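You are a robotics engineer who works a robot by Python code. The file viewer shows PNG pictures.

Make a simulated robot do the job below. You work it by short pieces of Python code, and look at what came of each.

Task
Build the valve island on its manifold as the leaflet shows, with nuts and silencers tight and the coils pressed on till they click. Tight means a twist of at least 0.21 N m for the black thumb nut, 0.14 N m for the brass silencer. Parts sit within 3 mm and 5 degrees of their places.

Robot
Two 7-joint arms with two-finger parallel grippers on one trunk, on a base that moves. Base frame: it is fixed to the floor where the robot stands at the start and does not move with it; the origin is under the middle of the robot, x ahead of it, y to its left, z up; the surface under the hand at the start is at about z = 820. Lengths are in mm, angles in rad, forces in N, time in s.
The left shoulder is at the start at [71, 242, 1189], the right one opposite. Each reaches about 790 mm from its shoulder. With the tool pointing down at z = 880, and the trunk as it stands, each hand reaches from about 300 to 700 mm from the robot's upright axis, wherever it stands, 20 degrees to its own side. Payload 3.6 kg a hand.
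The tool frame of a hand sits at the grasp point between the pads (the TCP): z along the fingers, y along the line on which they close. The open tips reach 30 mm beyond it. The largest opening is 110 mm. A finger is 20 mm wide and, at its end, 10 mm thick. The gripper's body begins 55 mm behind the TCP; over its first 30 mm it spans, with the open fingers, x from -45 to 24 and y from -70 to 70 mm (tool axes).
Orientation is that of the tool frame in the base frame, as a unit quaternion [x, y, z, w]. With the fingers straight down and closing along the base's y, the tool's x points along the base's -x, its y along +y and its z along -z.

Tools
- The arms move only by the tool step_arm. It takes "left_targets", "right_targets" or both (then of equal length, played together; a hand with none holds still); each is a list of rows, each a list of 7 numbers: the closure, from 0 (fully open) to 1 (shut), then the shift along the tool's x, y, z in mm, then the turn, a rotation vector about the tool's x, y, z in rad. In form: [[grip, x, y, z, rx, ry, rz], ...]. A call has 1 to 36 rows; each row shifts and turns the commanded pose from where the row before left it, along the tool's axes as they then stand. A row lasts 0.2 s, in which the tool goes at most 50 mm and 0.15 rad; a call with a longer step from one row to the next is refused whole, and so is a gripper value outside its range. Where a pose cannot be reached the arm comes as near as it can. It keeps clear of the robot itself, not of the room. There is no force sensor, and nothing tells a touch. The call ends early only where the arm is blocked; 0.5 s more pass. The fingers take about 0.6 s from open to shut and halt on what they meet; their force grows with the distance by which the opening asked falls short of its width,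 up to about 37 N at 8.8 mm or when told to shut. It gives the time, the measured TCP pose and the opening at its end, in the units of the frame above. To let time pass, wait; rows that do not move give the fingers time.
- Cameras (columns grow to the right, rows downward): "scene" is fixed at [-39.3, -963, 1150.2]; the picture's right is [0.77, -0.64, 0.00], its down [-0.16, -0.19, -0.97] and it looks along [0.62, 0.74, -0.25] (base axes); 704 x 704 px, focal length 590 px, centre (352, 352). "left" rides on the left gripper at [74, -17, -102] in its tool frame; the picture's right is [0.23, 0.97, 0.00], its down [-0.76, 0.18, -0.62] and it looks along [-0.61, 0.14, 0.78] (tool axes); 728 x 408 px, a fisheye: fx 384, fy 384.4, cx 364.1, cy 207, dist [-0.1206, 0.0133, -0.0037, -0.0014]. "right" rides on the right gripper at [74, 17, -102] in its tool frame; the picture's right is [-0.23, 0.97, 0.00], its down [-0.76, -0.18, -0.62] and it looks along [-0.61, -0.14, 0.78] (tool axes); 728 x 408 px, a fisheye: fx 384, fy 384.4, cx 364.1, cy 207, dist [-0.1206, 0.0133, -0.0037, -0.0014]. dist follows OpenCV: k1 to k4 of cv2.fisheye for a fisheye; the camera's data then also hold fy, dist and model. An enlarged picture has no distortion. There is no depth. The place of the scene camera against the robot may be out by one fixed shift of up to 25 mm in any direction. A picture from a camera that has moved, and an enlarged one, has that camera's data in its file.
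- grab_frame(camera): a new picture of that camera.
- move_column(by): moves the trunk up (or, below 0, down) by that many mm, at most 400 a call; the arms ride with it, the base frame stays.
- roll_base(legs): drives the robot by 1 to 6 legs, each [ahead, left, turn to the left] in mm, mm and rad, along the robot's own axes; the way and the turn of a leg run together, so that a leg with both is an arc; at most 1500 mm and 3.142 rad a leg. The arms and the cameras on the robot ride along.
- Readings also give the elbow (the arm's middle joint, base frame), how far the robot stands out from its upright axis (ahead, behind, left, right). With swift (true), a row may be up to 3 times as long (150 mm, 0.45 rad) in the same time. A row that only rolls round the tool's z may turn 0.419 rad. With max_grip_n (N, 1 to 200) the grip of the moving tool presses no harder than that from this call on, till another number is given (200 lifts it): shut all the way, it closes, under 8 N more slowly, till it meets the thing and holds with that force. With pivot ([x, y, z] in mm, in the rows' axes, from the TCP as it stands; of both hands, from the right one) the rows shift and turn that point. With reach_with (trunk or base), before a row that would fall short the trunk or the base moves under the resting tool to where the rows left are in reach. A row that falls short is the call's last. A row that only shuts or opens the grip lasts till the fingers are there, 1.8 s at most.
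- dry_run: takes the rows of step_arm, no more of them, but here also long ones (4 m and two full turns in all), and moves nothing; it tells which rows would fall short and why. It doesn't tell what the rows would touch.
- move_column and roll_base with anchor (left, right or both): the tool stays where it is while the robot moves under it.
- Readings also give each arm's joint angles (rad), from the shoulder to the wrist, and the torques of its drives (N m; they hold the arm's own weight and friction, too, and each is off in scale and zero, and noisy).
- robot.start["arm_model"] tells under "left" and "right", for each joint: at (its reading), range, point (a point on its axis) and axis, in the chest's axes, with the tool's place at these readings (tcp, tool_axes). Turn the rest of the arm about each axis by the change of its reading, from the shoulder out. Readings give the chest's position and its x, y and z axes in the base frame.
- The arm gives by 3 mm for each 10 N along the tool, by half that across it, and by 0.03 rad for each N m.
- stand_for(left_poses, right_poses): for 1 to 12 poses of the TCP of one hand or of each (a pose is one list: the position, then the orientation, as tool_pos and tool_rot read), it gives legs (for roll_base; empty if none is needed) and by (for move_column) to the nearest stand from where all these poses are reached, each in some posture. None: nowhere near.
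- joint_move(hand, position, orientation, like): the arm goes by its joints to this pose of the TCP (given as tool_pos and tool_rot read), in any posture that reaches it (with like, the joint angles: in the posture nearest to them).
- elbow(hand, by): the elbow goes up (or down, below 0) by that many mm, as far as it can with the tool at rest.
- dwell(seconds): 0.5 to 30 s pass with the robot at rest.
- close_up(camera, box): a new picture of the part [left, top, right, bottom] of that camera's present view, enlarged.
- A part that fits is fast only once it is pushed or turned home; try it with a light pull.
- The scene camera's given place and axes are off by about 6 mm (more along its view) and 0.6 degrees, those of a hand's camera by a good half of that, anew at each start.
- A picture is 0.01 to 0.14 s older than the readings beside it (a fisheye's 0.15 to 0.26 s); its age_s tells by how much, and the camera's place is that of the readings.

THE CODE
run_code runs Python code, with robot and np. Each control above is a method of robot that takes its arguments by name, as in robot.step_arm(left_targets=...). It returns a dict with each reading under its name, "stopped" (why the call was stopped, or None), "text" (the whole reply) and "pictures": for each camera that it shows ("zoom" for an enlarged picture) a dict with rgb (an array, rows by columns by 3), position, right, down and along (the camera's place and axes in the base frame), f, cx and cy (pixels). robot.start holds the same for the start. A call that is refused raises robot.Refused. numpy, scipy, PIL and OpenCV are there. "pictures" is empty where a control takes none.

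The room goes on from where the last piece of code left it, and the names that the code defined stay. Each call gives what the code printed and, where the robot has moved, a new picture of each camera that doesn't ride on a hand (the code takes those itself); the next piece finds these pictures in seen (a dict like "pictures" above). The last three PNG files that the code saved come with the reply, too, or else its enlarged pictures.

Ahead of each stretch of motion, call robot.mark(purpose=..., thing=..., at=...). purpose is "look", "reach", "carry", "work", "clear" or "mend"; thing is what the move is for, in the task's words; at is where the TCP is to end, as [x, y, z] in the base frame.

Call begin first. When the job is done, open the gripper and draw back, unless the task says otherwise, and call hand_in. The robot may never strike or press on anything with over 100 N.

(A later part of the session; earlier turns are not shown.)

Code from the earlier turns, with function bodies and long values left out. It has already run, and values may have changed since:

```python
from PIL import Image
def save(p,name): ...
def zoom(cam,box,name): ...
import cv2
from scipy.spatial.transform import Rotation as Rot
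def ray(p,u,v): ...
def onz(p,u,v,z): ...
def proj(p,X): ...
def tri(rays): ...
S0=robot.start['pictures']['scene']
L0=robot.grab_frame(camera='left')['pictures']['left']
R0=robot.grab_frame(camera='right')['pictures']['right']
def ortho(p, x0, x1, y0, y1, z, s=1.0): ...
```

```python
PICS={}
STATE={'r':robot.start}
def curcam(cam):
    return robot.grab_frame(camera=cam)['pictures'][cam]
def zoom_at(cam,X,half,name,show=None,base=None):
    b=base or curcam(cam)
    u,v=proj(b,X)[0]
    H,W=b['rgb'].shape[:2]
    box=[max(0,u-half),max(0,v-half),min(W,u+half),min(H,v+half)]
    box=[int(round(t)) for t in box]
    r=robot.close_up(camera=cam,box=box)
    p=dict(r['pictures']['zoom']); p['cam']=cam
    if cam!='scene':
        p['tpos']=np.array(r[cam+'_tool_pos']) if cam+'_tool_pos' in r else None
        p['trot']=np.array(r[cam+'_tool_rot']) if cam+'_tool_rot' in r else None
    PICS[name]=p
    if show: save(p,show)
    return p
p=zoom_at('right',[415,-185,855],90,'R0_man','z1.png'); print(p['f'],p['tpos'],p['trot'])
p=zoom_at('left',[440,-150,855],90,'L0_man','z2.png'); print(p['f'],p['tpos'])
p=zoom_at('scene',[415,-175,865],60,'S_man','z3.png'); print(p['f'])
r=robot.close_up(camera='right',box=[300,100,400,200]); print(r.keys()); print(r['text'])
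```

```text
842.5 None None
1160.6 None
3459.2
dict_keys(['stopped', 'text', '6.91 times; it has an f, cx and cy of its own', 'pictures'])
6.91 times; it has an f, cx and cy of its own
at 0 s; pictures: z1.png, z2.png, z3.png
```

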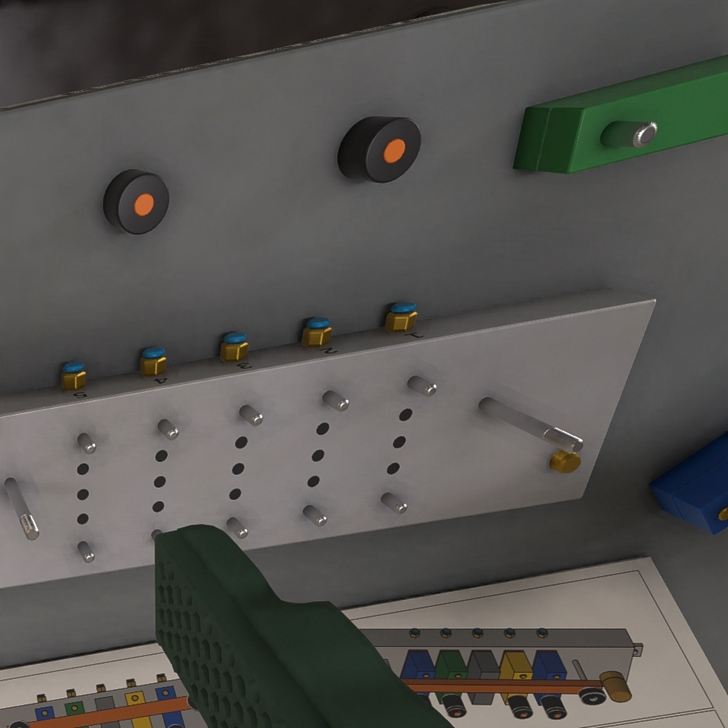

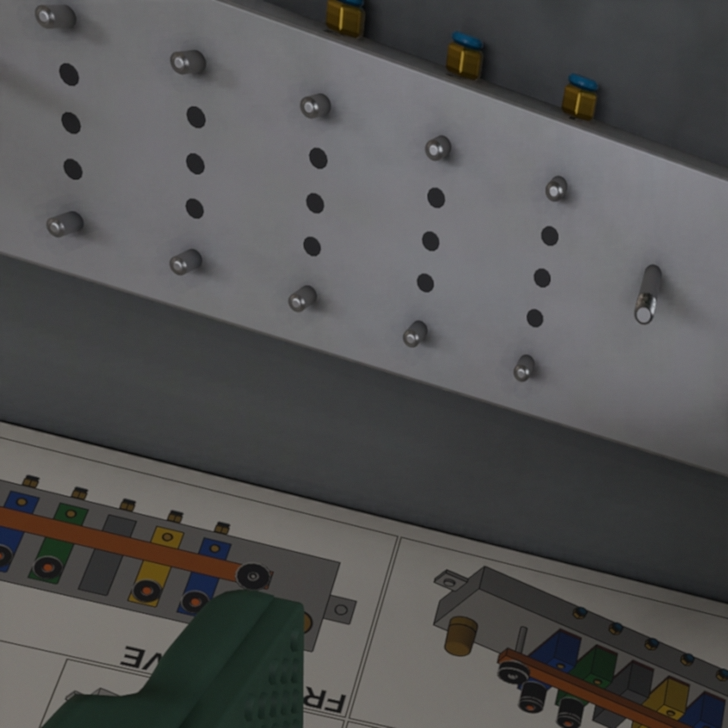

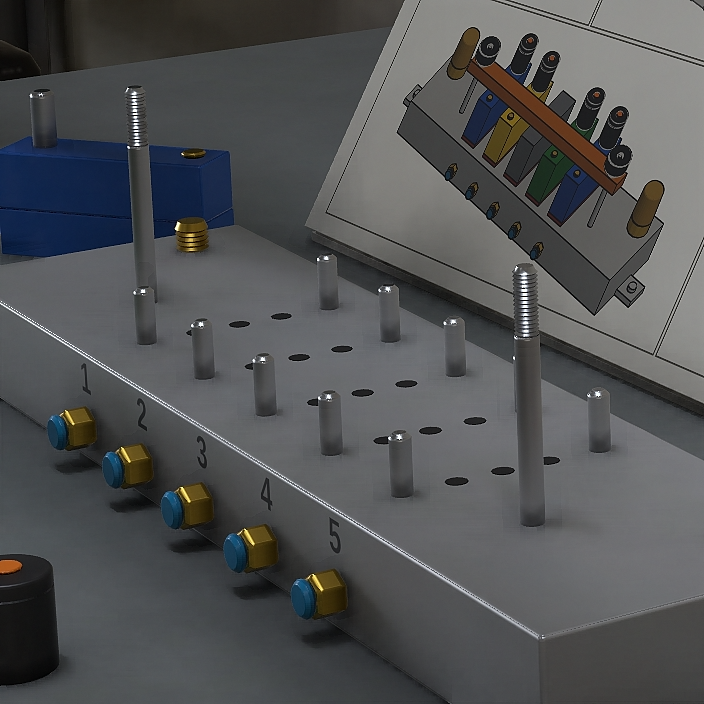

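```python
from scipy import ndimage as ndi
from scipy.optimize import least_squares
def blob(p,u,v,r=14,dark=True,chan=None):
    im=np.asarray(p['rgb']).astype(float)
    g=im.mean(2) if chan is None else chan(im)
    u0,v0=int(round(u)),int(round(v))
    a=g[max(0,v0-r):v0+r+1,max(0,u0-r):u0+r+1]
    if not dark: a=-a
    cy,cx=v0-max(0,v0-r),u0-max(0,u0-r)
    bg=np.median(np.r_[a[0],a[-1],a[:,0],a[:,-1]]); fg=np.percentile(a[max(0,cy-3):cy+4,max(0,cx-3):cx+4],20)
    m=a<(bg+fg)/2
    lab,n=ndi.label(m)
    if n==0: return None
    ys,xs=np.nonzero(m); k=np.argmin((ys-cy)**2+(xs-cx)**2); m=lab==lab[ys[k],xs[k]]
    m2=ndi.binary_dilation(m,iterations=2)
    w=np.clip((bg-a)/(bg-fg),0,1)*m2; w=np.clip((w-0.25)/0.5,0,1)
    yy,xx=np.mgrid[:a.shape[0],:a.shape[1]]
    return np.array([(w*xx).sum()/w.sum()+max(0,u0-r)+0.5,(w*yy).sum()/w.sum()+max(0,v0-r)+0.5])
# holes: ('h',station 1..5, k=-1 front,0,1 back)
OBS=[]
def addobs(name,key,uv,ref=False,r=14,sig=1.0):
    uv=blob(PICS[name],*uv,r=r) if ref else np.array(uv,float)
    OBS.append((name,key,uv,sig))
for s,pts in {1:[(405,414),(399,442),(393,468)],2:[(322,429),(318,455),(313,481)],3:[(241,442),(238,468),(235,494)],4:[(161,456),(160,481),(158,507)],5:[(83,469),(83,494),(83,519)]}.items():
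    for k,uv in zip((-1,0,1),pts): addobs('R0_man',('h',s,k),uv,True,11,0.5)
for s,pts in {1:[(549,235),(542,277),(535,318)],2:[(436,197),(430,241),(425,283)],3:[(318,158),(315,203),(312,246)],4:[(196,117),(195,163),(194,208)],5:[(69,74),(71,122),(73,169)]}.items():
    for k,uv in zip((-1,0,1),pts): addobs('L0_man',('h',s,k),uv,True,16,0.5)
for key,uv in {(1,0):(239,324),(1,1):(281,316),(2,0):(299,357),(2,1):(342,349),(3,0):(362,393),(3,1):(406,384),(4,0):(430,430),(4,1):(475,421),(5,-1):(456,481),(5,0):(502,471)}.items():
    addobs('S_man',('h',)+key,uv,True,13,0.7)
# pin tops (centre of the top face)
for key,uv in {(1,-1):(144,288),(2,-1):(202,321),(3,-1):(263,355),(4,-1):(329,393),(5,-1):(400,433),(1,1):(327,255),(2,1):(388,286),(3,1):(454,318),(5,1):(598,390)}.items():
    addobs('S_man',('p',)+key,uv,sig=1.5)
addobs('S_man',('s',1),(135,87),sig=1.5);addobs('S_man',('s',-1),(525,265),sig=1.5)
addobs('S_man',('sb',-1),(532,522),sig=2)
addobs('L0_man',('s',1),(644,315),sig=1.5)
for key,uv in {(1,-1):(555,190),(2,-1):(435,150),(3,-1):(310,107),(4,-1):(180,63),(5,-1):(44,16),(1,1):(522,373),(2,1):(411,338),(3,1):(297,302),(4,1):(179,265),(5,1):(56,227)}.items():
    addobs('L0_man',('p',)+key,uv,sig=1.5)
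addobs('R0_man',('sb',1),(486,404),sig=2);addobs('R0_man',('s',1),(579,446),sig=2);addobs('R0_man',('s',-1),(33,535),sig=2)
MAN0=dict(x=415,y=-175,z=855,yaw=-0.05,pitch=38,hs=13,ps=28,ph=18,so=115,sh=75,sx=0,nx=30,ny=150,nh=12)
def manpt(m,key):
    t=key[0]
    if t=='h': l=[key[2]*m['hs'],(3-key[1])*m['pitch'],0]
    elif t=='p': l=[key[2]*m['ps'],(3-key[1])*m['pitch'],m['ph']]
    elif t=='s': l=[m['sx'],key[1]*m['so'],m['sh']]
    elif t=='sb': l=[m['sx'],key[1]*m['so'],0]
    elif t=='n': l=[m['nx'],key[1]*m['ny'],m['nh']]
    elif t=='l': l=key[1:]
    c,s=np.cos(m['yaw']),np.sin(m['yaw'])
    return np.array([m['x']+c*l[0]-s*l[1],m['y']+s*l[0]+c*l[1],m['z']+l[2]])
CAL={'left':np.zeros(6),'right':np.zeros(6),'scene':np.zeros(6)}
def cor(p,cal=None,extra=None):
    c=CAL[p['cam']] if cal is None else cal
    A=np.stack([p['right'],p['down'],p['along']],1).astype(float)
    U,_,Vt=np.linalg.svd(A);A=U@Vt
    pos=p['position']+A@c[:3]; A=A@Rot.from_rotvec(c[3:]).as_matrix()
    if extra is not None:
        pos=pos+extra[:3]; A=Rot.from_rotvec(extra[3:]).as_matrix()@A
    q=dict(p); q.update(position=pos,right=A[:,0],down=A[:,1],along=A[:,2]); return q
PTS={}   # free points
def bundle(verbose=True,vs=(0.3,0.0012)):
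    global MAN
    mk=list(MAN0); views=sorted({PICS[o[0]].get('view',o[0]) for o in OBS if PICS[o[0]]['cam']!='scene'})
    fk=sorted({o[1] for o in OBS if o[1][0]=='f'})
    m0=globals().get('MAN',MAN0)
    x0=np.r_[[m0[k] for k in mk],CAL['left'],CAL['right'],CAL['scene'],np.zeros(6*len(views)),np.array([PTS[k] for k in fk]).ravel()]
    n=len(mk)
    byname={}
    for o in OBS: byname.setdefault(o[0],[]).append(o)
    def unpack(x):
        m=dict(zip(mk,x[:n])); cal={'left':x[n:n+6],'right':x[n+6:n+12],'scene':x[n+12:n+18]}
        ex={v:x[n+18+6*i:n+24+6*i] for i,v in enumerate(views)}
        f=dict(zip(fk,x[n+18+6*len(views):].reshape(-1,3)))
        return m,cal,ex,f
    def res(x,detail=False):
        m,cal,ex,f=unpack(x); out=[];det={}
        for name,os_ in byname.items():
            p=PICS[name]; q=cor(p,cal[p['cam']],ex.get(p.get('view',name)))
            X=np.array([f[o[1]] if o[1][0]=='f' else manpt(m,o[1]) for o in os_])
            e=proj(q,X)-np.array([o[2] for o in os_]); det[name]=e
            out.append((e/np.array([o[3] for o in os_])[:,None]).ravel())
        for c in ('left','right'): out.append(cal[c]/np.array([2.5]*3+[0.005]*3))
        out.append(cal['scene']/np.array([15]*3+[0.008]*3))
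        for v in views: out.append(ex[v]/np.array([vs[0]]*3+[vs[1]]*3))
        out.append(np.array([(m[k]-MAN0[k])/50 for k in mk]))
        if 'extra_res' in globals(): out.append(extra_res(m,cal,f))
        return det if detail else np.concatenate(out)
    s=least_squares(res,x0,loss='soft_l1',f_scale=2,x_scale='jac')
    m,cal,ex,f=unpack(s.x); MAN=m; CAL.update(cal); PTS.update(f); globals()['EX']=ex
    if verbose:
        sd=np.sqrt(np.diag(np.linalg.pinv(s.jac.T@s.jac)))
        print({k:(round(m[k],4 if k=='yaw' else 2),round(sd[i],4 if k=='yaw' else 2)) for i,k in enumerate(mk)}.__repr__().replace('np.float64',''))
        for i,c in enumerate(['left','right','scene']): print(c,cal[c][:3],cal[c][3:]*1000,'sd',sd[n+6*i:n+6*i+3],sd[n+6*i+3:n+6*i+6]*1000)
        print({k:round(float(np.sqrt((e**2).mean())),2) for k,e in res(s.x,True).items()})
bundle()
```

```text
{'x': ((419.11), (2.84)), 'y': ((-185.46), (2.11)), 'z': ((847.92), (5.62)), 'yaw': ((-0.0608), (0.0035)), 'pitch': ((38.4), (0.44)), 'hs': ((13.14), (0.16)), 'ps': ((28.27), (0.35)), 'ph': ((15.73), (0.25)), 'so': ((113.26), (1.29)), 'sh': ((64.67), (0.84)), 'sx': ((-12.17), (0.29)), 'nx': ((30.0), (50.0)), 'ny': ((150.0), (50.0)), 'nh': ((12.0), (50.0))}
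left [-0.1  1.  -1.3] [1.  2.6 2.2] sd [2.3 2.2 2. ] [3.6 3.7 3.3]
right [ 0.2 -1.2  0.9] [ 3.9 -0.6  3.7] sd [2.3 2.1 2. ] [4.1 3.8 3.3]
scene [11.6  6.2  7.5] [-0.4 -6.  -2.6] sd [4.8 4.9 9. ] [2.3 3.9 2.8]
{'R0_man': 0.33, 'L0_man': 0.74, 'S_man': 0.31}
at 0 s; pictures: none, as the robot has not moved
```

```python
p=zoom_at('scene',[570,-630,835],75,'S_rack','z1.png')
p=zoom_at('right',[600,-640,835],60,'R0_rack','z2.png')
def Rz(a): return Rot.from_rotvec([0,0,a])
DOWN=Rot.from_quat([0,1,0,0])
def ori(yaw): return Rz(yaw)*DOWN
def pose(p,yaw): return [float(t) for t in p]+[float(t) for t in ori(yaw).as_quat()]
h=np.pi/2
for sgn in (1,-1):
    rp=[pose([685,-640,865],0),pose([490,-630,865],0),pose([685,-465,870],0),pose([685,-465,950],0),pose([345,-645,870],sgn*h),pose([424,-109,880],sgn*h),pose([414,-261,880],sgn*h),pose([424,-109,950],sgn*h),pose([297,-572,870],0)]
    r=robot.stand_for(right_poses=rp); print(r['text'])
```

```text
legs: [[75.0, -150.0, 0.0], [0.0, 0.0, 0.262]]
by: 0.0
legs: [[75.0, -150.0, 0.0], [0.0, 0.0, 0.262]]
by: 0.0
at 0 s; pictures: scene, z1.png, z2.png
```

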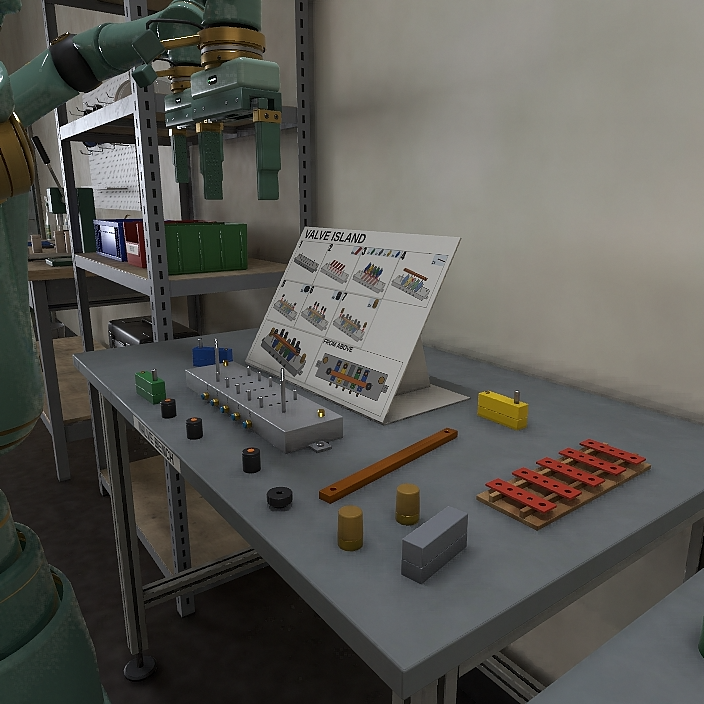

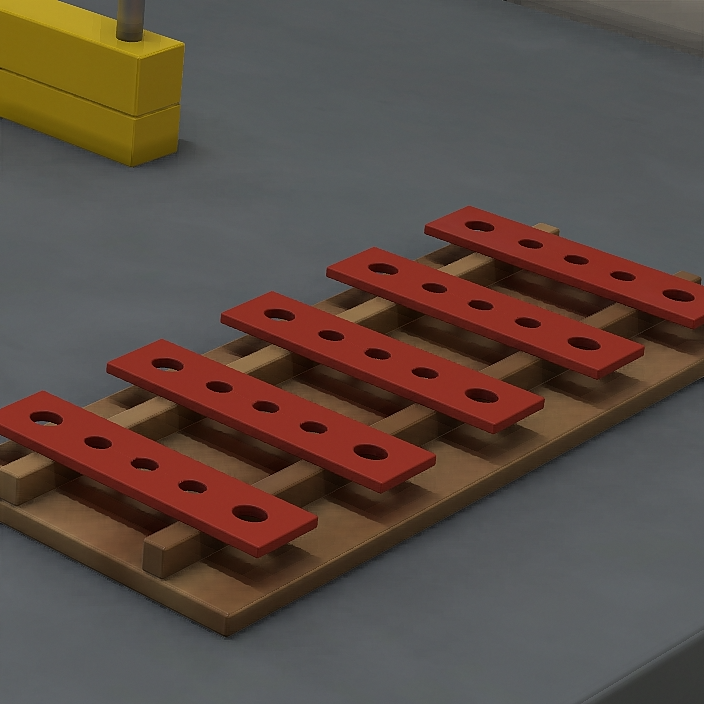

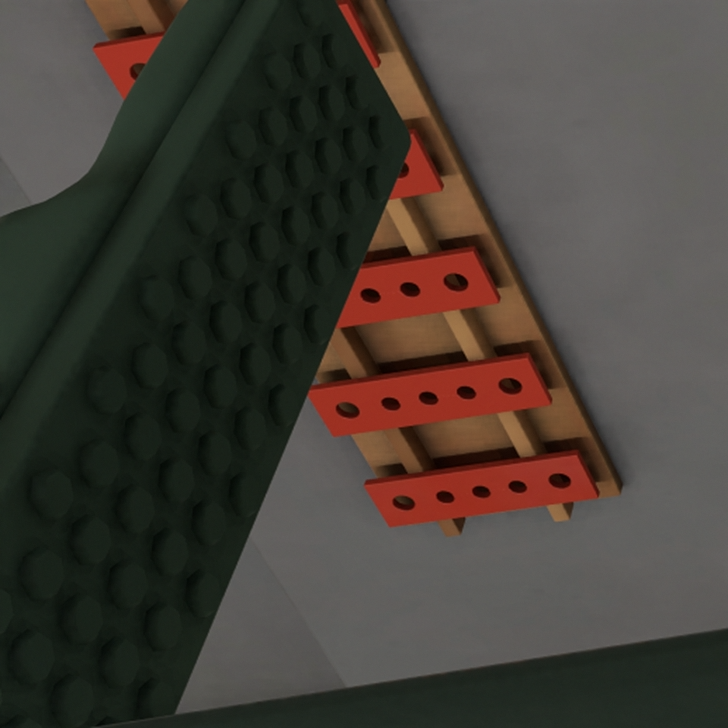

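```python
AM=robot.start['arm_model']
def fk_chest(hand,q,full=False):
    m=AM[hand]; T=np.eye(4); pts=[]
    for i in range(7):
        a=np.array(m['axis'][i]);a=a/np.linalg.norm(a); p=np.array(m['point'][i])
        pts.append(T[:3,:3]@p+T[:3,3])
        R=cv2.Rodrigues(a*(q[i]-m['at'][i]))[0]
        Ti=np.eye(4);Ti[:3,:3]=R;Ti[:3,3]=p-R@p
        T=T@Ti
    P=T[:3,:3]@np.array(m['tcp'])+T[:3,3]; R=T[:3,:3]@np.array(m['tool_axes']).T
    return (P,R,np.array(pts)) if full else (P,R)
CH0=(np.array(robot.start['chest position']),np.array(robot.start['chest axes']).T)
def chest_at(x,y,hd,dz=0):
    R=Rz(hd).as_matrix(); return (R@CH0[0]+np.array([x,y,dz]),R@CH0[1])
def ik(hand,P,R,ch,q0,w=0.3):
    Pc=ch[1].T@(np.array(P)-ch[0]); Rc=ch[1].T@R
    rg=np.array(AM[hand]['range'])
    def f(q):
        p,r=fk_chest(hand,q)
        return np.r_[p-Pc,200*cv2.Rodrigues(r@Rc.T)[0].ravel(),w*(q-q0)]
    s=least_squares(f,np.clip(q0,rg[:,0]+1e-3,rg[:,1]-1e-3),bounds=(rg[:,0],rg[:,1]),max_nfev=60)
    return s.x,np.linalg.norm(s.fun[:6]),np.minimum(s.x-rg[:,0],rg[:,1]-s.x)
qR=np.array(robot.start['right_joint angles']);qL=np.array(robot.start['left_joint angles'])
print(CH0[0]+CH0[1]@fk_chest('right',qR)[0])
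np.set_printoptions(precision=2)
T=[('g5',[685,-640,865],0),('g1',[490,-630,865],0),('yel',[685,-465,870],0),('yelup',[685,-465,960],0),('grey',[345,-645,870],h),('st1',[424,-109,880],h),('st1',[424,-109,880],-h),('st5',[414,-261,880],h),('st5',[414,-261,880],-h),('sil',[297,-572,870],0),('nut',[280,-462,860],0),('c3',[302,-365,860],0)]
for st in [(0,-300,0,0),(0,-250,0,-50),(40,-300,0,0),(40,-250,0,-50)]:
    ch=chest_at(*st); print(st)
    for n,P,y in T:
        q,e,m=ik('right',P,ori(y).as_matrix(),ch,qR); print('  ',n,round(y,1),round(e,1),q,round(m.min(),2))
```

```text
[ 304.5 -364.8 1171.4]
(0, -300, 0, 0)
   g5 0 85.5 [-1.15  2.57  0.58  1.17  2.4  -0.84  0.51] 0.0
   g1 0 0.0 [-1.14  2.34  0.68  1.66  2.03 -1.04  0.98] 0.01
   yel 0 131.1 [-1.15  2.57  0.82  1.46  2.06 -0.79  0.94] 0.0
   yelup 0 101.9 [-1.15  2.57  1.02  1.38  2.14 -1.09  0.99] 0.0
   grey 1.6 0.0 [ 0.39  1.23 -0.55  2.22  1.73 -1.88 -0.18] 0.29
   st1 1.6 265.3 [-1.15  2.57  1.06  2.17  1.62 -0.65  0.22] 0.0
   st1 -1.6 267.6 [-1.15  2.57  1.04  2.1   1.87 -0.6   3.  ] 0.0
   st5 1.6 145.9 [-1.15  2.57  0.99  2.15  1.69 -0.83  0.2 ] 0.0
   st5 -1.6 150.0 [-1.15  2.57  0.96  2.06  1.91 -0.76  3.  ] 0.0
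   sil 0 0.0 [-0.94  2.26  0.38  2.44  1.37 -0.97  1.81] 0.07
   nut 0 15.7 [-1.15  2.57  0.67  2.46  1.36 -1.03  2.21] 0.0
   c3 0 76.4 [-1.15  2.57  0.82  2.38  1.49 -0.92  2.07] 0.0
(0, -250, 0, -50)
   g5 0 63.0 [-1.15  2.57  0.6   0.99  2.55 -1.04  0.4 ] 0.0
   g1 0 0.0 [-0.83  2.41  0.31  1.66  2.34 -0.91  0.66] 0.15
   yel 0 93.9 [-1.15  2.57  0.88  1.33  2.19 -0.99  0.87] 0.0
   yelup 0 74.1 [-1.15  2.57  1.11  1.23  2.24 -1.33  0.95] 0.0
   grey 1.6 0.0 [ 0.22  1.44 -0.29  2.21  1.9  -1.79 -0.34] 0.31
   st1 1.6 208.7 [-1.15  2.57  1.14  2.16  1.74 -0.79  0.21] 0.0
   st1 -1.6 212.1 [-1.15  2.57  1.11  2.07  1.96 -0.73  3.  ] 0.0
   st5 1.6 91.5 [-1.15  2.57  1.09  2.13  1.85 -1.06  0.22] 0.0
   st5 -1.6 99.8 [-1.15  2.57  1.05  2.02  2.04 -0.97  3.  ] 0.0
   sil 0 0.0 [-0.48  2.18  0.04  2.48  1.6  -0.92  1.45] 0.04
   nut 0 9.9 [-0.85  2.57  0.47  2.51  1.51 -0.88  2.01] 0.0
   c3 0 21.1 [-1.15  2.57  0.94  2.42  1.68 -1.2   2.15] 0.0
(40, -300, 0, 0)
   g5 0 58.1 [-1.15  2.57  0.57  1.21  2.42 -0.88  0.54] 0.0
   g1 0 0.0 [-1.05  2.29  0.57  1.84  1.92 -0.97  1.08] 0.1
   yel 0 107.2 [-1.15  2.57  0.82  1.51  2.05 -0.83  1.01] 0.0
   yelup 0 77.4 [-1.15  2.57  1.03  1.43  2.16 -1.16  1.07] 0.0
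   grey 1.6 0.0 [ 0.13  1.32 -0.39  2.35  1.66 -1.77 -0.17] 0.16
   st1 1.6 261.7 [-1.15  2.57  1.06  2.24  1.59 -0.66  0.28] 0.0
   st1 -1.6 265.1 [-1.15  2.57  1.04  2.15  1.89 -0.59  3.  ] 0.0
   st5 1.6 142.2 [-1.15  2.57  0.99  2.23  1.65 -0.84  0.3 ] 0.0
   st5 -1.6 148.8 [-1.15  2.57  0.95  2.12  1.92 -0.74  3.  ] 0.0
   sil 0 11.0 [-0.85  2.57  0.11  2.51  1.01 -0.65  2.11] 0.0
   nut 0 27.0 [-1.15  2.57  0.62  2.51  1.32 -1.    2.25] 0.0
   c3 0 81.2 [-1.15  2.57  0.8   2.48  1.41 -0.93  2.18] 0.0
(40, -250, 0, -50)
   g5 0 34.6 [-1.15  2.57  0.58  1.01  2.59 -1.12  0.42] 0.0
   g1 0 0.0 [-0.72  2.39  0.19  1.84  2.24 -0.81  0.72] 0.17
   yel 0 68.3 [-1.15  2.57  0.88  1.38  2.19 -1.06  0.93] 0.0
   yelup 0 48.2 [-1.15  2.57  1.13  1.28  2.27 -1.43  1.04] 0.0
   grey 1.6 0.0 [ 0.13  1.78 -0.42  2.34  1.78 -1.31 -0.44] 0.18
   st1 1.6 204.9 [-1.15  2.57  1.15  2.23  1.72 -0.8   0.29] 0.0
   st1 -1.6 210.0 [-1.15  2.57  1.1   2.13  1.98 -0.72  3.  ] 0.0
   st5 1.6 87.4 [-1.15  2.57  1.09  2.22  1.82 -1.07  0.33] 0.0
   st5 -1.6 101.3 [-1.15  2.57  1.03  2.08  2.06 -0.95  3.  ] 0.0
   sil 0 18.8 [-0.5   2.57 -0.2   2.51  1.4  -0.39  1.44] 0.0
   nut 0 36.9 [-0.93  2.57  0.51  2.51  1.59 -0.92  1.99] 0.0
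   c3 0 27.3 [-1.15  2.57  0.92  2.51  1.63 -1.19  2.25] 0.0
at 0 s; pictures: none, as the robot has not moved
```

```python
import time
def ikbest(hand,P,R,ch,q0=None,n=1,seed=0):
    rg=np.array(AM[hand]['range']); mid=rg.mean(1); half=(rg[:,1]-rg[:,0])/2
    Pc=ch[1].T@(np.array(P)-ch[0]); Rc=ch[1].T@R
    def f(q):
        p,r=fk_chest(hand,q)
        return np.r_[p-Pc,200*cv2.Rodrigues(r@Rc.T)[0].ravel(),2*((q-mid)/half)**3]
    rs=np.random.RandomState(seed); out=[]
    for i in range(n):
        q=np.array(q0,float) if (i==0 and q0 is not None) else mid+half*rs.uniform(-.8,.8,7)
        s=least_squares(f,np.clip(q,rg[:,0]+1e-3,rg[:,1]-1e-3),bounds=(rg[:,0],rg[:,1]),max_nfev=40)
        el=ch[0]+ch[1]@fk_chest(hand,s.x,True)[2][3]
        out.append((s.cost,s.x,np.linalg.norm(s.fun[:6]),np.minimum(s.x-rg[:,0],rg[:,1]-s.x).min(),el))
    out.sort(key=lambda t:t[0]); return out
t0=time.time()
ch=chest_at(0,-280,0,0)
for o in ikbest('right',[424,-180,880],ori(h).as_matrix(),ch,n=10): print(round(o[0],2),o[1],round(o[2],1),round(o[3],2),o[4])
print(time.time()-t0)
for st in [(0,-280,0,0),(0,-280,0,-80),(40,-280,0,-40)]:
    ch=chest_at(*st); print(st)
    for n,P,y in T:
        o=ikbest('right',P,ori(y).as_matrix(),ch,[1.0,0.8,-1.0,1.5,1.5,-1.5,0])[0]; print('  ',n,round(y,1),o[1],round(o[2],1),round(o[3],2),o[4])
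```

```text
0.91 [ 1.38 -0.1  -1.56  1.35  1.83 -1.87  0.48] 0.0 0.3 [ 362.11 -462.25 1088.18]
0.91 [ 1.38 -0.1  -1.55  1.35  1.83 -1.87  0.48] 0.0 0.3 [ 361.81 -462.26 1087.32]
0.96 [ 1.27 -0.11 -1.43  1.35  1.77 -2.02  0.51] 0.0 0.29 [ 350.82 -460.   1061.33]
1.13 [ 1.16 -0.13 -1.28  1.35  1.71 -2.19  0.54] 0.0 0.27 [ 334.98 -453.16 1034.17]
2.02 [ 1.52 -0.11 -1.73  1.35 -2.23  1.67  2.55] 0.0 0.29 [ 371.92 -459.37 1125.46]
2.02 [ 1.52 -0.11 -1.73  1.35 -2.23  1.67  2.55] 0.0 0.29 [ 371.92 -459.37 1125.46]
3.31 [ 0.87 -0.28 -0.91  1.35  2.52  2.6   1.57] 0.0 0.12 [ 279.11 -414.28  980.85]
1136.77 [ 2.09 -0.34 -2.37  1.62 -1.57  0.72 -3.  ] 47.6 0.0 [ 347.3  -399.8  1274.09]
19289.04 [-1.15  2.57  0.98  2.22 -2.13  0.7  -3.  ] 196.4 0.0 [ 340.68 -672.19 1248.4 ]
49844.04 [ 0.91 -0.4   2.57  0.03 -0.65 -0.19  3.  ] 315.7 0.0 [ 258.34 -415.4   961.53]
0.46844029426574707
(0, -280, 0, 0)
   g5 0 [ 1.46  0.27 -1.25  0.19  1.72 -1.54  0.36] 26.4 0.16 [ 372.13 -580.26 1121.27]
   g1 0 [ 1.16  1.   -1.23  1.64  1.81 -1.76  1.15] 0.0 0.87 [ 239.9  -769.99 1095.88]
   yel 0 [ 1.48  0.   -1.38  0.2   1.79 -1.57  0.66] 19.5 0.16 [ 376.76 -494.28 1123.38]
   yelup 0 [ 1.59 -0.02 -0.86  0.2   1.44 -1.87  0.77] 10.4 0.16 [ 383.08 -493.85 1168.63]
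   grey 1.6 [ 0.82  1.4  -1.08  2.19  1.7  -1.6  -0.3 ] 0.0 0.32 [ 131.87 -825.57 1136.08]
   st1 1.6 [ 1.35 -0.37 -1.52  0.99  1.78 -1.86  0.37] 0.0 0.04 [ 335.15 -383.75 1091.72]
   st1 -1.6 [ 1.86 -0.4  -2.26  1.09  2.52 -1.07  3.  ] 35.0 0.0 [ 349.92 -380.03 1211.43]
   st5 1.6 [ 1.41  0.17 -1.6   1.67  1.84 -1.84  0.52] 0.0 0.57 [ 369.42 -546.03 1094.32]
   st5 -1.6 [ 2.2  -0.3  -2.55  1.67  2.5  -0.65  3.  ] 0.1 0.0 [ 343.21 -416.1  1304.07]
   sil 0 [ 0.89  1.3  -1.24  2.43  1.6  -1.71  1.65] 0.0 0.08 [ 152.29 -816.44 1115.81]
   nut 0 [ 1.14  0.9  -1.59  2.45  1.59 -1.88  2.16] 0.0 0.06 [ 253.18 -749.43 1071.68]
   c3 0 [ 1.35  0.51 -1.75  2.25  1.67 -1.82  2.35] 0.0 0.26 [ 336.92 -650.59 1082.11]
(0, -280, 0, -80)
   g5 0 [ 1.57  0.26 -0.92  0.2   1.5  -1.79  0.45] 17.4 0.16 [ 378.21 -581.57 1081.28]
   g1 0 [ 1.46  1.06 -1.41  1.72  2.03 -1.86  1.24] 0.0 0.79 [ 243.79 -781.55 1069.79]
   yel 0 [ 1.57 -0.02 -0.85  0.2   1.41 -1.84  0.75] 11.0 0.16 [ 382.7  -493.83 1083.53]
   yelup 0 [ 1.74 -0.01 -1.15  0.2   1.83 -2.02  0.86] 10.5 0.16 [ 383.12 -494.07 1129.83]
   grey 1.6 [ 1.11  1.48 -1.13  2.28  1.99 -1.8  -0.21] 0.0 0.23 [ 124.74 -830.78 1087.99]
   st1 1.6 [ 1.57 -0.35 -1.52  1.08  2.03 -1.94  0.48] 0.0 0.06 [ 352.64 -389.63 1069.28]
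   st1 -1.6 [ 2.12 -0.4  -2.25  1.2   2.73 -1.11  3.  ] 30.0 0.0 [ 334.48 -379.83 1203.09]
   st5 1.6 [ 1.65  0.18 -1.62  1.74  2.08 -1.84  0.58] 0.0 0.58 [ 383.17 -548.41 1086.29]
   st5 -1.6 [ 2.37 -0.19 -2.42  1.74  2.61 -0.82  3.  ] 0.1 0.0 [ 325.51 -444.49 1275.79]
   sil 0 [ 1.35  1.37 -1.4   2.51  1.96 -1.84  1.72] 4.4 0.0 [ 157.58 -822.73 1081.21]
   nut 0 [ 1.62  0.88 -1.75  2.51  1.93 -1.79  2.21] 12.5 0.0 [ 291.21 -744.65 1082.22]
   c3 0 [ 1.75  0.48 -1.84  2.35  1.9  -1.64  2.38] 0.0 0.16 [ 361.73 -641.32 1112.4 ]
(40, -280, 0, -40)
   g5 0 [ 1.39  0.42 -0.92  0.56  1.6  -1.91  0.66] 0.0 0.53 [ 396.18 -628.35 1071.21]
   g1 0 [ 1.28  1.14 -1.34  1.87  1.9  -1.77  1.26] 0.0 0.65 [ 254.9  -795.14 1090.57]
   yel 0 [ 1.42  0.21 -1.16  0.71  1.74 -1.92  1.05] 0.0 0.61 [ 412.69 -562.59 1071.76]
   yelup 0 [ 1.6   0.26 -1.26  0.79  2.   -2.09  1.21] 0.0 0.66 [ 419.28 -576.73 1123.27]
   grey 1.6 [ 0.5   1.56 -0.71  2.38  1.77 -1.59 -0.25] 0.0 0.13 [ 139.86 -834.51 1136.27]
   st1 1.6 [ 1.46 -0.32 -1.56  1.23  1.93 -1.91  0.59] 0.0 0.08 [ 389.24 -396.38 1076.86]
   st1 -1.6 [ 2.09 -0.4  -2.27  1.33  2.66 -0.95  3.  ] 40.5 0.0 [ 378.14 -380.3  1232.89]
   st5 1.6 [ 1.55  0.18 -1.66  1.85  1.95 -1.82  0.69] 0.0 0.58 [ 419.07 -549.44 1094.42]
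   st5 -1.6 [ 2.39 -0.33 -2.5   1.85  2.59 -0.57  3.  ] 0.1 0.0 [ 352.12 -405.81 1313.02]
   sil 0 [ 1.15  1.4  -1.42  2.51  1.78 -1.71  1.65] 22.8 0.0 [ 183.06 -825.12 1108.96]
   nut 0 [ 1.39  0.85 -1.75  2.51  1.78 -1.85  2.28] 28.3 0.0 [ 326.32 -737.14 1070.99]
   c3 0 [ 1.57  0.45 -1.87  2.42  1.74 -1.73  2.55] 0.0 0.09 [ 400.37 -633.09 1097.59]
at 0 s; pictures: none, as the robot has not moved
```

```python
S0=dict(S0);S0['cam']='scene'; Sc=cor(S0)
for uv in [(36,180),(28,230),(33,300),(42,380),(47,410),(40,438),(14,480),(22,520),(45,550),(60,580),(84,620),(100,680)]:
    o,d=ray(Sc,*uv); t=-(o[:2]@d[:2])/(d[:2]@d[:2]); P=o+t*d; print(uv,P,np.hypot(*P[:2]))
for uv in [(73,354),(405,671),(240,515)]: print(onz(Sc,*uv,818))
zoom('scene',[0,400,304,704],'z1.png')
```

```text
(36, 180) [ 175.72  -38.34 1165.07] 179.84871264759215
(28, 230) [ 158.82  -31.53 1097.92] 161.91597677296036
(33, 300) [153.42 -29.51 999.56] 156.2361035911157
(42, 380) [150.93 -28.6  879.72] 153.61302764025555
(47, 410) [151.99 -28.98 832.32] 154.72429797035258
(40, 438) [138.2  -24.19 789.16] 140.2969371349596
(14, 480) [ 97.43 -12.69 728.02] 98.25531380977927
(22, 520) [ 99.57 -13.19 659.8 ] 100.43649557889199
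(45, 550) [123.53 -19.61 600.52] 125.07681031567772
(60, 580) [137.74 -24.04 541.69] 139.82009708734134
(84, 620) [163.09 -33.18 458.17] 166.43602134037116
(100, 680) [174.55 -37.84 333.17] 178.60601610814948
[289.1  352.55 818.  ]
[ 223.11 -722.96  818.  ]
[ 237.83 -460.53  818.  ]
at 0 s; pictures: z1.png
```

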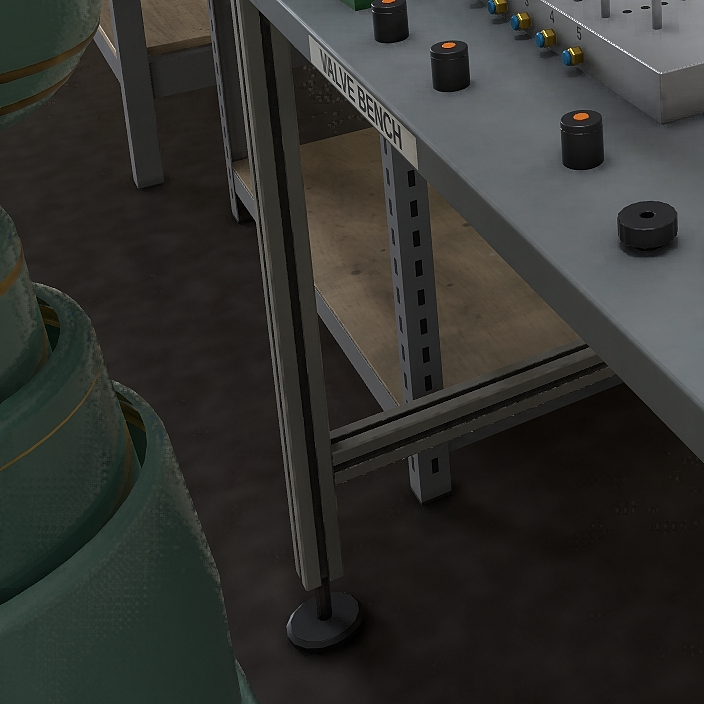

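```python
TR=[('g5',[685,-640,865],0),('g1',[490,-630,865],0),('yel',[690,-465,870],0),('grey',[345,-645,870],h),('st1',[424,-109,880],h),('st5',[414,-261,880],h),('sil',[297,-572,870],0),('nut',[280,-462,860],0),('c3',[302,-365,860],h/2),('c2',[295,-218,860],h),('green',[305,-25,870],h)]
TL=[('blue',[480,95,870],0.6),('blue',[480,95,870],0.6-np.pi),('green',[305,-25,870],0),('st1',[424,-109,890],-h),('st4',[416,-223,890],-h),('st5',[414,-261,890],-h),('c1',[298,-115,860],-h),('c2',[295,-218,860],-h)]
for st in [(50,-200,0.26,0),(50,-260,0.26,0),(50,-250,0.12,0),(55,-300,0.1,0)]:
    ch=chest_at(*st); print(st)
    print('  R',[(n,round(o[2]),round(float(o[3]),2)) for n,P,y in TR for o in [ikbest('right',P,ori(y).as_matrix(),ch,[1.3,0.4,-1.3,1.5,1.8,-1.8,0.5])[0]]])
    print('  L',[(n,round(o[2]),round(float(o[3]),2)) for n,P,y in TL for o in [ikbest('left',P,ori(y).as_matrix(),ch,[1.3,0.4,-1.3,1.5,-1.8,1.8,-0.5],n=3)[0]]])
```

```text
(50, -200, 0.26, 0)
  R [('g5', 0, 0.85), ('g1', 0, 0.62), ('yel', 0, 1.04), ('grey', 0, 0.25), ('st1', 0, 0.66), ('st5', 0, 0.23), ('sil', 7, 0.0), ('nut', 54, 0.0), ('c3', 41, 0.0), ('c2', 0, 0.09), ('green', 0, 0.29)]
  L [('blue', 0, 0.67), ('blue', 0, 0.73), ('green', 0, 0.18), ('st1', 0, 0.54), ('st4', 0, 0.26), ('st5', 0, 0.14), ('c1', 0, 0.24), ('c2', 0, 0.21)]
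(50, -260, 0.26, 0)
  R [('g5', 0, 1.03), ('g1', 0, 0.5), ('yel', 0, 1.04), ('grey', 0, 0.1), ('st1', 0, 0.48), ('st5', 0, 0.37), ('sil', 35, 0.0), ('nut', 59, 0.0), ('c3', 22, 0.0), ('c2', 0, 0.27), ('green', 0, 0.12)]
  L [('blue', 0, 0.68), ('blue', 0, 0.74), ('green', 0, 0.14), ('st1', 0, 0.59), ('st4', 0, 0.45), ('st5', 0, 0.33), ('c1', 0, 0.21), ('c2', 0, 0.23)]
(50, -250, 0.12, 0)
  R [('g5', 0, 0.79), ('g1', 0, 0.6), ('yel', 0, 0.93), ('grey', 0, 0.16), ('st1', 0, 0.33), ('st5', 0, 0.47), ('sil', 21, 0.0), ('nut', 41, 0.0), ('c3', 4, 0.0), ('c2', 0, 0.34), ('green', 0, 0.0)]
  L [('blue', 0, 0.72), ('blue', 0, 0.67), ('green', 0, 0.03), ('st1', 0, 0.48), ('st4', 0, 0.38), ('st5', 0, 0.36), ('c1', 0, 0.11), ('c2', 0, 0.14)]
(55, -300, 0.1, 0)
  R [('g5', 0, 0.91), ('g1', 0, 0.53), ('yel', 0, 0.81), ('grey', 0, 0.06), ('st1', 0, 0.14), ('st5', 0, 0.62), ('sil', 34, 0.0), ('nut', 31, 0.0), ('c3', 0, 0.09), ('c2', 0, 0.39), ('green', 40, 0.0)]
  L [('blue', 0, 0.64), ('blue', 0, 0.67), ('green', 0, 0.0), ('st1', 0, 0.39), ('st4', 0, 0.41), ('st5', 0, 0.36), ('c1', 0, 0.02), ('c2', 0, 0.12)]
at 0 s; pictures: none, as the robot has not moved
```

```python
def upd(r):
    STATE['r']=r
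    if r.get('stopped'): print('STOPPED:',r['stopped'])
    return r
def tp(hand): 
    r=STATE['r']; return np.array(r[hand+'_tool_pos']),Rot.from_quat(r[hand+'_tool_rot'])
def status(hand=None):
    r=STATE['r']
    for hd in ([hand] if hand else ['left','right']):
        P,R=tp(hd); rv=(R*DOWN.inv()); e=rv.as_euler('ZYX')
        print(hd,'t',r['time'],P,'yaw %.3f tilt %.4f %.4f'%tuple(e),'w',r[hd+'_grip_width'],'q',np.array(r[hd+'_joint angles']),'tau',np.array(r[hd+'_joint torques']))
robot.mark(purpose='reach',thing='gaskets on the rack',at=[432,-469,1170])
r=upd(robot.roll_base(legs=[[19,-199,0.26]])); print(r['text'])
zoom('left',[0,0,728,408],'z1.png');zoom('right',[0,0,728,408],'z2.png');
```

```text
time: 2.1
left_tool_pos: [451.4, -139.4, 1196.1]
left_tool_rot: [-0.131, 0.991, 0.001, 0.0]
left_grip_width: 110.0
left_joint angles: [2.354, 0.051, -1.705, 1.457, -1.536, 1.897, -2.391]
left_joint torques: [13.0, 4.48, 6.32, -3.0, 0.07, 0.05, -0.05]
left_elbow: [298.6, 105.7, 1372.3]
right_tool_pos: [432.5, -470.0, 1170.1]
right_tool_rot: [-0.129, 0.992, 0.001, -0.001]
right_grip_width: 109.6
right_joint angles: [0.417, 2.484, -0.124, 2.241, 2.861, -1.478, 0.752]
right_joint torques: [4.28, 7.04, 4.92, -4.89, 0.07, -0.02, -0.15]
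right_elbow: [187.4, -609.4, 1432.7]
trunk travel left (down, up): [-305.0, 459.0]
robot x, y, heading: [43.5, -194.8, 0.264]
stands out: [468.0, 293.0, 301.0, 510.0]
chest position: [93.9, -183.6, 1191.3]
chest axes: [[0.9564, 0.2542, -0.144], [-0.2567, 0.9665, 0.0008], [0.1393, 0.0362, 0.9896]]
at 2 s; pictures: scene, z1.png, z2.png
```

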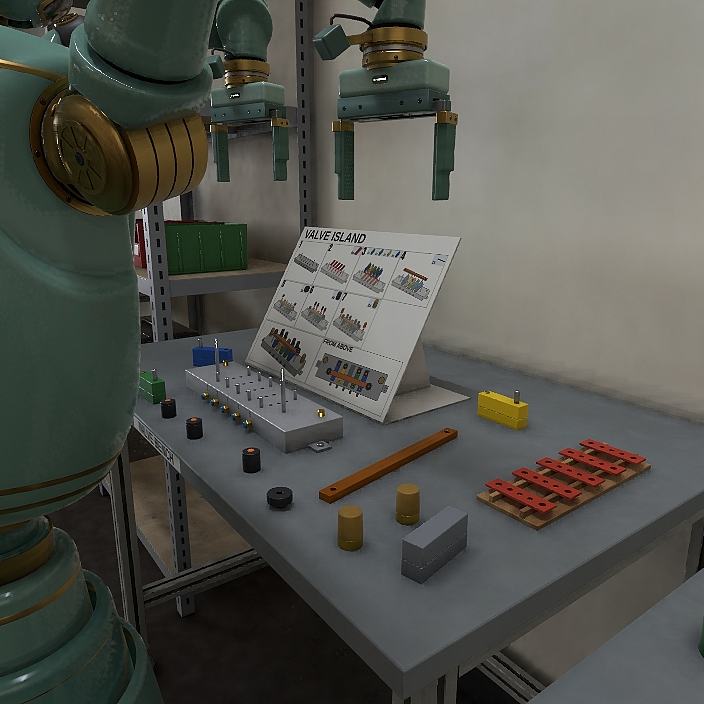

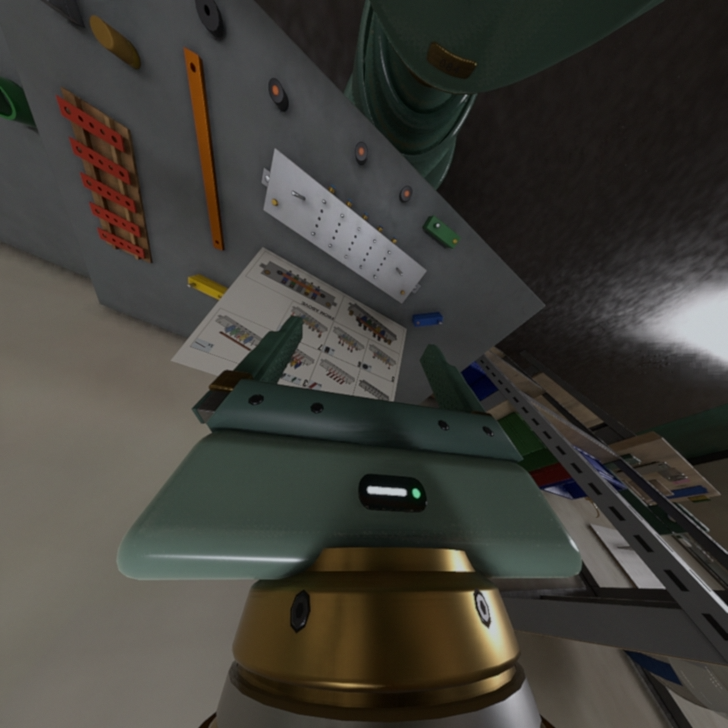

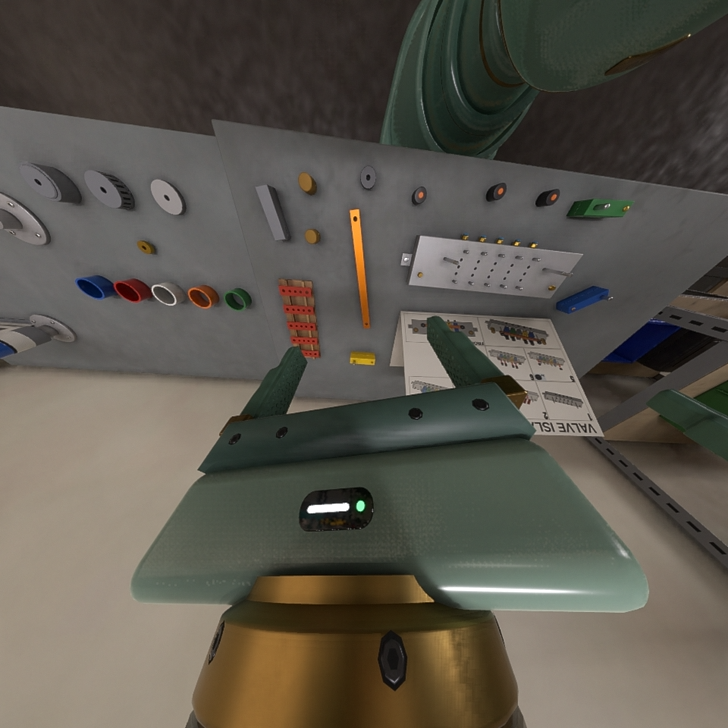

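```python
def auto_holes(name,stations=range(1,6),tol=None):
    p=PICS[name]; q=cor(p); H,W=p['rgb'].shape[:2]; got=[]
    for s in stations:
        for k in (-1,0,1):
            X=manpt(MAN,('h',s,k)); uv=proj(q,X)[0]
            sc=np.linalg.norm(proj(q,X+np.array([0,1,0]))[0]-uv); sc=max(sc,np.linalg.norm(proj(q,X+np.array([1,0,0]))[0]-uv))
            r=int(sc*5.5)+1
            if not(r<uv[0]<W-r and r<uv[1]<H-r): continue
            b=blob(p,*uv,r=r)
            if b is None or not np.isfinite(b).all(): continue
            b=blob(p,*b,r=r)
            if b is None or not np.isfinite(b).all(): continue
            im=p['rgb'][int(b[1]),int(b[0])].astype(float)
            got.append((('h',s,k),b,b-uv,sc,im))
    if not got: print(name,'no holes');return
    med=np.median([g[2] for g in got],0); n=0
    for key,b,e,sc,im in got:
        if np.linalg.norm(e-med)<(tol or 0.8)*sc and im.max()<90 and im.max()-im.min()<15:
            OBS.append((name,key,b,max(0.5,0.15*sc))); n+=1
    print(name,'holes',n,'of',len(got),'median off px',med,'px/mm %.1f'%got[0][3])
p=zoom_at('right',[419,-185,848],60,'R1_man','z1.png'); auto_holes('R1_man')
p=zoom_at('left',[430,-185,848],70,'L1_man','z2.png'); auto_holes('L1_man')
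p=zoom_at('right',[570,-635,830],75,'R1_rack','z3.png'); PICS['R1_rack']['view']='R1_man'; PICS['R0_rack']['view']='R0_man'
bundle()
```

```text
R1_man holes 15 of 15 median off px [ 4.8  -3.97] px/mm 3.0
L1_man holes 7 of 7 median off px [  7.1  -10.23] px/mm 4.8
{'x': ((417.68), (1.73)), 'y': ((-187.23), (1.59)), 'z': ((853.26), (2.83)), 'yaw': ((-0.0634), (0.003)), 'pitch': ((37.97), (0.18)), 'hs': ((12.99), (0.07)), 'ps': ((27.94), (0.18)), 'ph': ((15.54), (0.18)), 'so': ((112.03), (0.61)), 'sh': ((63.91), (0.49)), 'sx': ((-12.03), (0.25)), 'nx': ((30.0), (50.0)), 'ny': ((150.0), (50.0)), 'nh': ((12.0), (50.0))}
left [-2.38  0.77 -1.61] [0.85 0.4  3.21] sd [1.88 1.94 1.89] [3.34 2.79 2.85]
right [-0.04 -1.11  1.07] [ 3.26 -0.36  5.83] sd [2.09 2.02 1.96] [3.57 2.5  2.85]
scene [ 7.8   2.56 14.43] [-0.24 -3.72 -1.93] sd [3.58 3.29 5.8 ] [2.27 3.44 2.73]
{'R0_man': 0.33, 'L0_man': 0.75, 'S_man': 0.32, 'R1_man': 0.03, 'L1_man': 0.12}
at 2 s; pictures: z1.png, z2.png, z3.png
```

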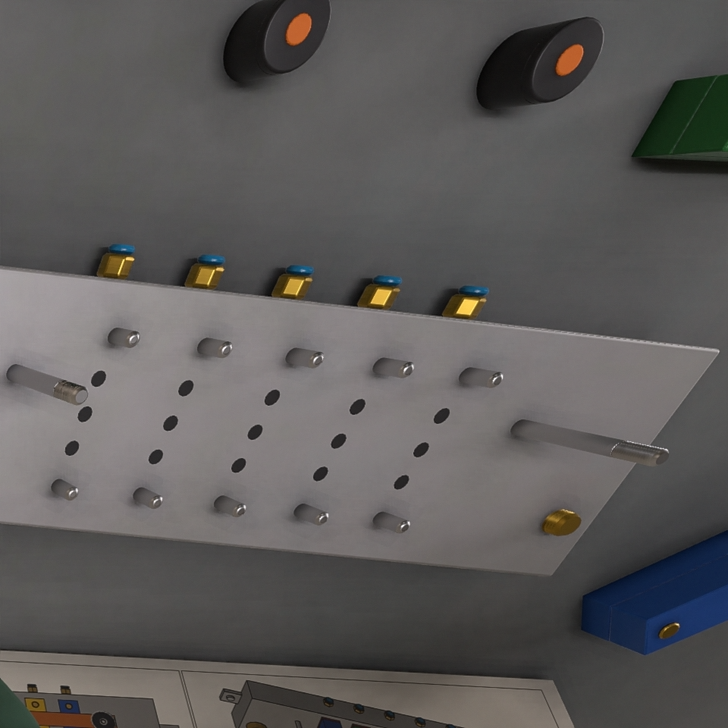

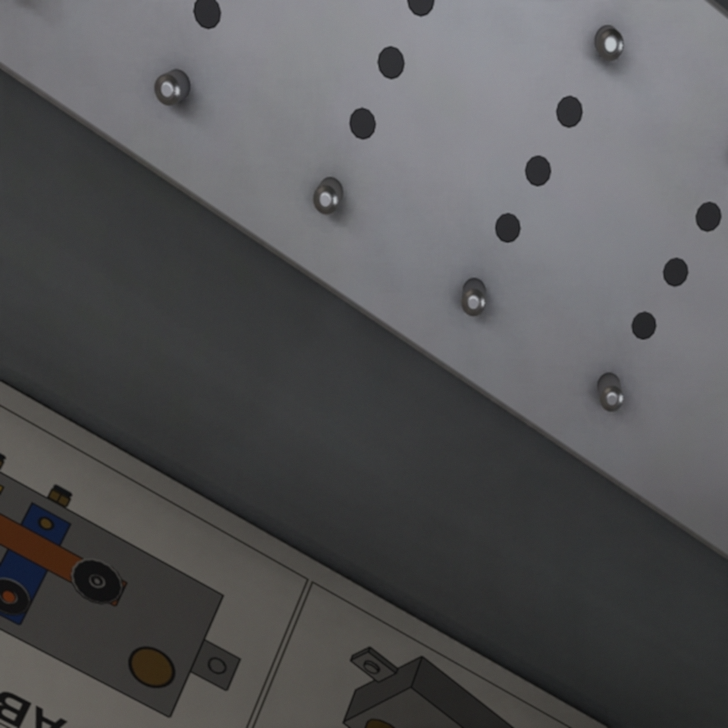

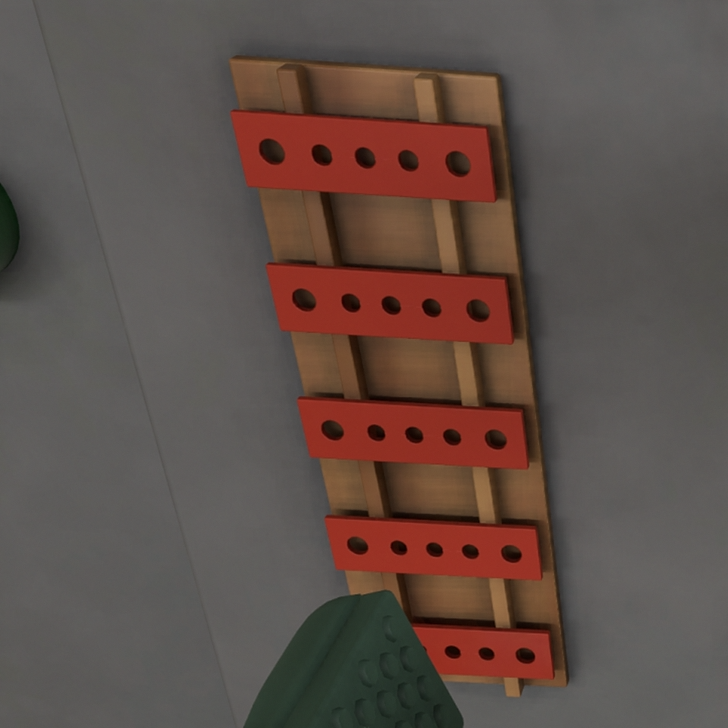

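```python
def facehole(p,u,v,r,thr=0.13):
    im=cv2.GaussianBlur(np.asarray(p['rgb']).astype(np.float32),(0,0),0.8)
    u0,v0=int(round(u)),int(round(v))
    if u0-r<0 or v0-r<0 or u0+r>=im.shape[1] or v0+r>=im.shape[0]: return None
    a=im[v0-r:v0+r+1,u0-r:u0+r+1]
    red=(a[...,0]>2*a[...,1])
    if red.sum()<10: return None
    thrR=np.percentile(a[...,0][red],45); bg=np.median(a[red&(a[...,0]>=thrR)],0)
    m=np.linalg.norm(a-bg,axis=2)>thr*np.linalg.norm(bg)*1.5
    m=ndi.binary_opening(ndi.binary_fill_holes(m),iterations=1)
    lab,n=ndi.label(m)
    if n==0: return None
    ys,xs=np.nonzero(m); k=np.argmin((ys-r)**2+(xs-r)**2); m=lab==lab[ys[k],xs[k]]
    ys,xs=np.nonzero(m)
    return np.array([xs.mean()+u0-r+0.5,ys.mean()+v0-r+0.5]),m.sum()
G={'S_rack':{1:[(45,418),(250,513)],2:[(167,364),(371,452)],3:[(279,315),(482,395)],4:[(383,268),(584,343)],5:[(479,226),(678,296)]},
   'R1_rack':{1:[(457,163),(272,151)],2:[(478,310),(304,299)],3:[(496,439),(332,430)],4:[(511,553),(357,545)],5:[(525,656),None]},
   'R0_rack':{3:[(456,281),None],4:[(510,385),(347,409)],5:[(560,480),(404,502)]}}
for name,d in G.items():
    for i,pts in d.items():
        for k,uv in zip((1,-1),pts):
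            if uv is None: continue
            b,a=facehole(PICS[name],*uv,22)
            print(name,i,k,b-uv,a,end=' | ')
            key=('f','g',i,k); OBS.append((name,key,b if np.linalg.norm(b-uv)<2 else np.array(uv,float),1.0))
            PTS.setdefault(key,onz(cor(PICS[name]),*b,835))
def extra_res(m,cal,f):
    o=[(m['pitch']-38)/0.03,(m['hs']-13)/0.03,(m['ps']-28)/0.1]
    zs=[]
    for i in range(1,6):
        a,b=f.get(('f','g',i,1)),f.get(('f','g',i,-1))
        o.append((np.linalg.norm(a-b)-56)/0.15); zs+= [a[2],b[2]]
    return np.r_[o,(np.array(zs)-np.mean(zs))/0.1]
print();bundle()
def gask(i):
    a,b=PTS[('f','g',i,1)],PTS[('f','g',i,-1)]; d=a-b
    return (a+b)/2,np.arctan2(-d[0],d[1])
for i in range(1,6): print(i,*gask(i))
q=cor(PICS['R1_rack'],extra=EX['R1_man']); z=gask(1)[0][2]
c=[onz(q,*uv,z) for uv in [(231,111),(487,128),(495,201),(247,186)]]; print(np.linalg.norm(c[0]-c[1]),np.linalg.norm(c[1]-c[2]))
print('hole dia',np.linalg.norm(onz(q,445,163,z)-onz(q,470,164,z)))
```

```text
S_rack 1 1 [1.09 0.5 ] 405 | S_rack 1 -1 [-0.04  0.72] 494 | S_rack 2 1 [0.46 0.7 ] 350 | S_rack 2 -1 [-0.47  0.08] 432 | S_rack 3 1 [0.48 0.02] 305 | S_rack 3 -1 [-0.33  0.66] 384 | S_rack 4 1 [0.06 0.98] 281 | S_rack 4 -1 [0.07 0.76] 343 | S_rack 5 1 [0.87 0.3 ] 251 | S_rack 5 -1 [ 0.54 -0.46] 309 | R1_rack 1 1 [0.98 1.  ] 531 | R1_rack 1 -1 [-0.15  0.65] 545 | R1_rack 2 1 [0.09 0.62] 438 | R1_rack 2 -1 [0.12 1.  ] 449 | R1_rack 3 1 [-0.3   0.58] 368 | R1_rack 3 -1 [0.49 0.41] 377 | R1_rack 4 1 [0.5 1. ] 308 | R1_rack 4 -1 [0.7  0.66] 317 | R1_rack 5 1 [ 0.37 -0.21] 272 | R0_rack 3 1 [0.11 1.35] 384 | R0_rack 4 1 [0.42 1.16] 338 | R0_rack 4 -1 [0.76 1.35] 326 | R0_rack 5 1 [-0.21  0.81] 299 | R0_rack 5 -1 [-0.13  0.96] 290 | 
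{'x': ((417.43), (1.58)), 'y': ((-186.97), (1.49)), 'z': ((852.62), (1.9)), 'yaw': ((-0.0633), (0.0029)), 'pitch': ((38.0), (0.03)), 'hs': ((13.0), (0.02)), 'ps': ((27.98), (0.07)), 'ph': ((15.57), (0.15)), 'so': ((112.12), (0.29)), 'sh': ((63.98), (0.3)), 'sx': ((-11.98), (0.23)), 'nx': ((30.0), (50.0)), 'ny': ((150.0), (50.0)), 'nh': ((12.0), (50.0))}
left [-2.08  0.59 -1.48] [1.11 0.61 3.25] sd [1.7  1.85 1.82] [3.24 2.74 2.8 ]
right [ 0.16 -0.71  1.12] [ 5.05 -0.88  5.6 ] sd [1.6  1.79 1.82] [2.09 2.2  2.59]
scene [ 8.13  2.58 13.95] [-0.94 -4.27 -1.16] sd [3.21 2.1  2.08] [1.16 2.88 1.45]
{'R0_man': 0.28, 'L0_man': 0.75, 'S_man': 0.32, 'R1_man': 0.05, 'L1_man': 0.12, 'S_rack': 0.11, 'R1_rack': 0.17, 'R0_rack': 0.12}
1 [ 477.18 -633.6   837.59] -0.03797604264794378
2 [ 523.1  -635.31  837.59] -0.03809207104505457
3 [ 569.03 -637.04  837.59] -0.03748918167715868
4 [ 614.95 -638.78  837.59] -0.03756058906567989
5 [ 660.88 -640.56  837.6 ] -0.03693825881015713
75.74206680857321 21.429350786581562
hole dia 7.591974186102931
at 2 s; pictures: none, as the robot has not moved
```

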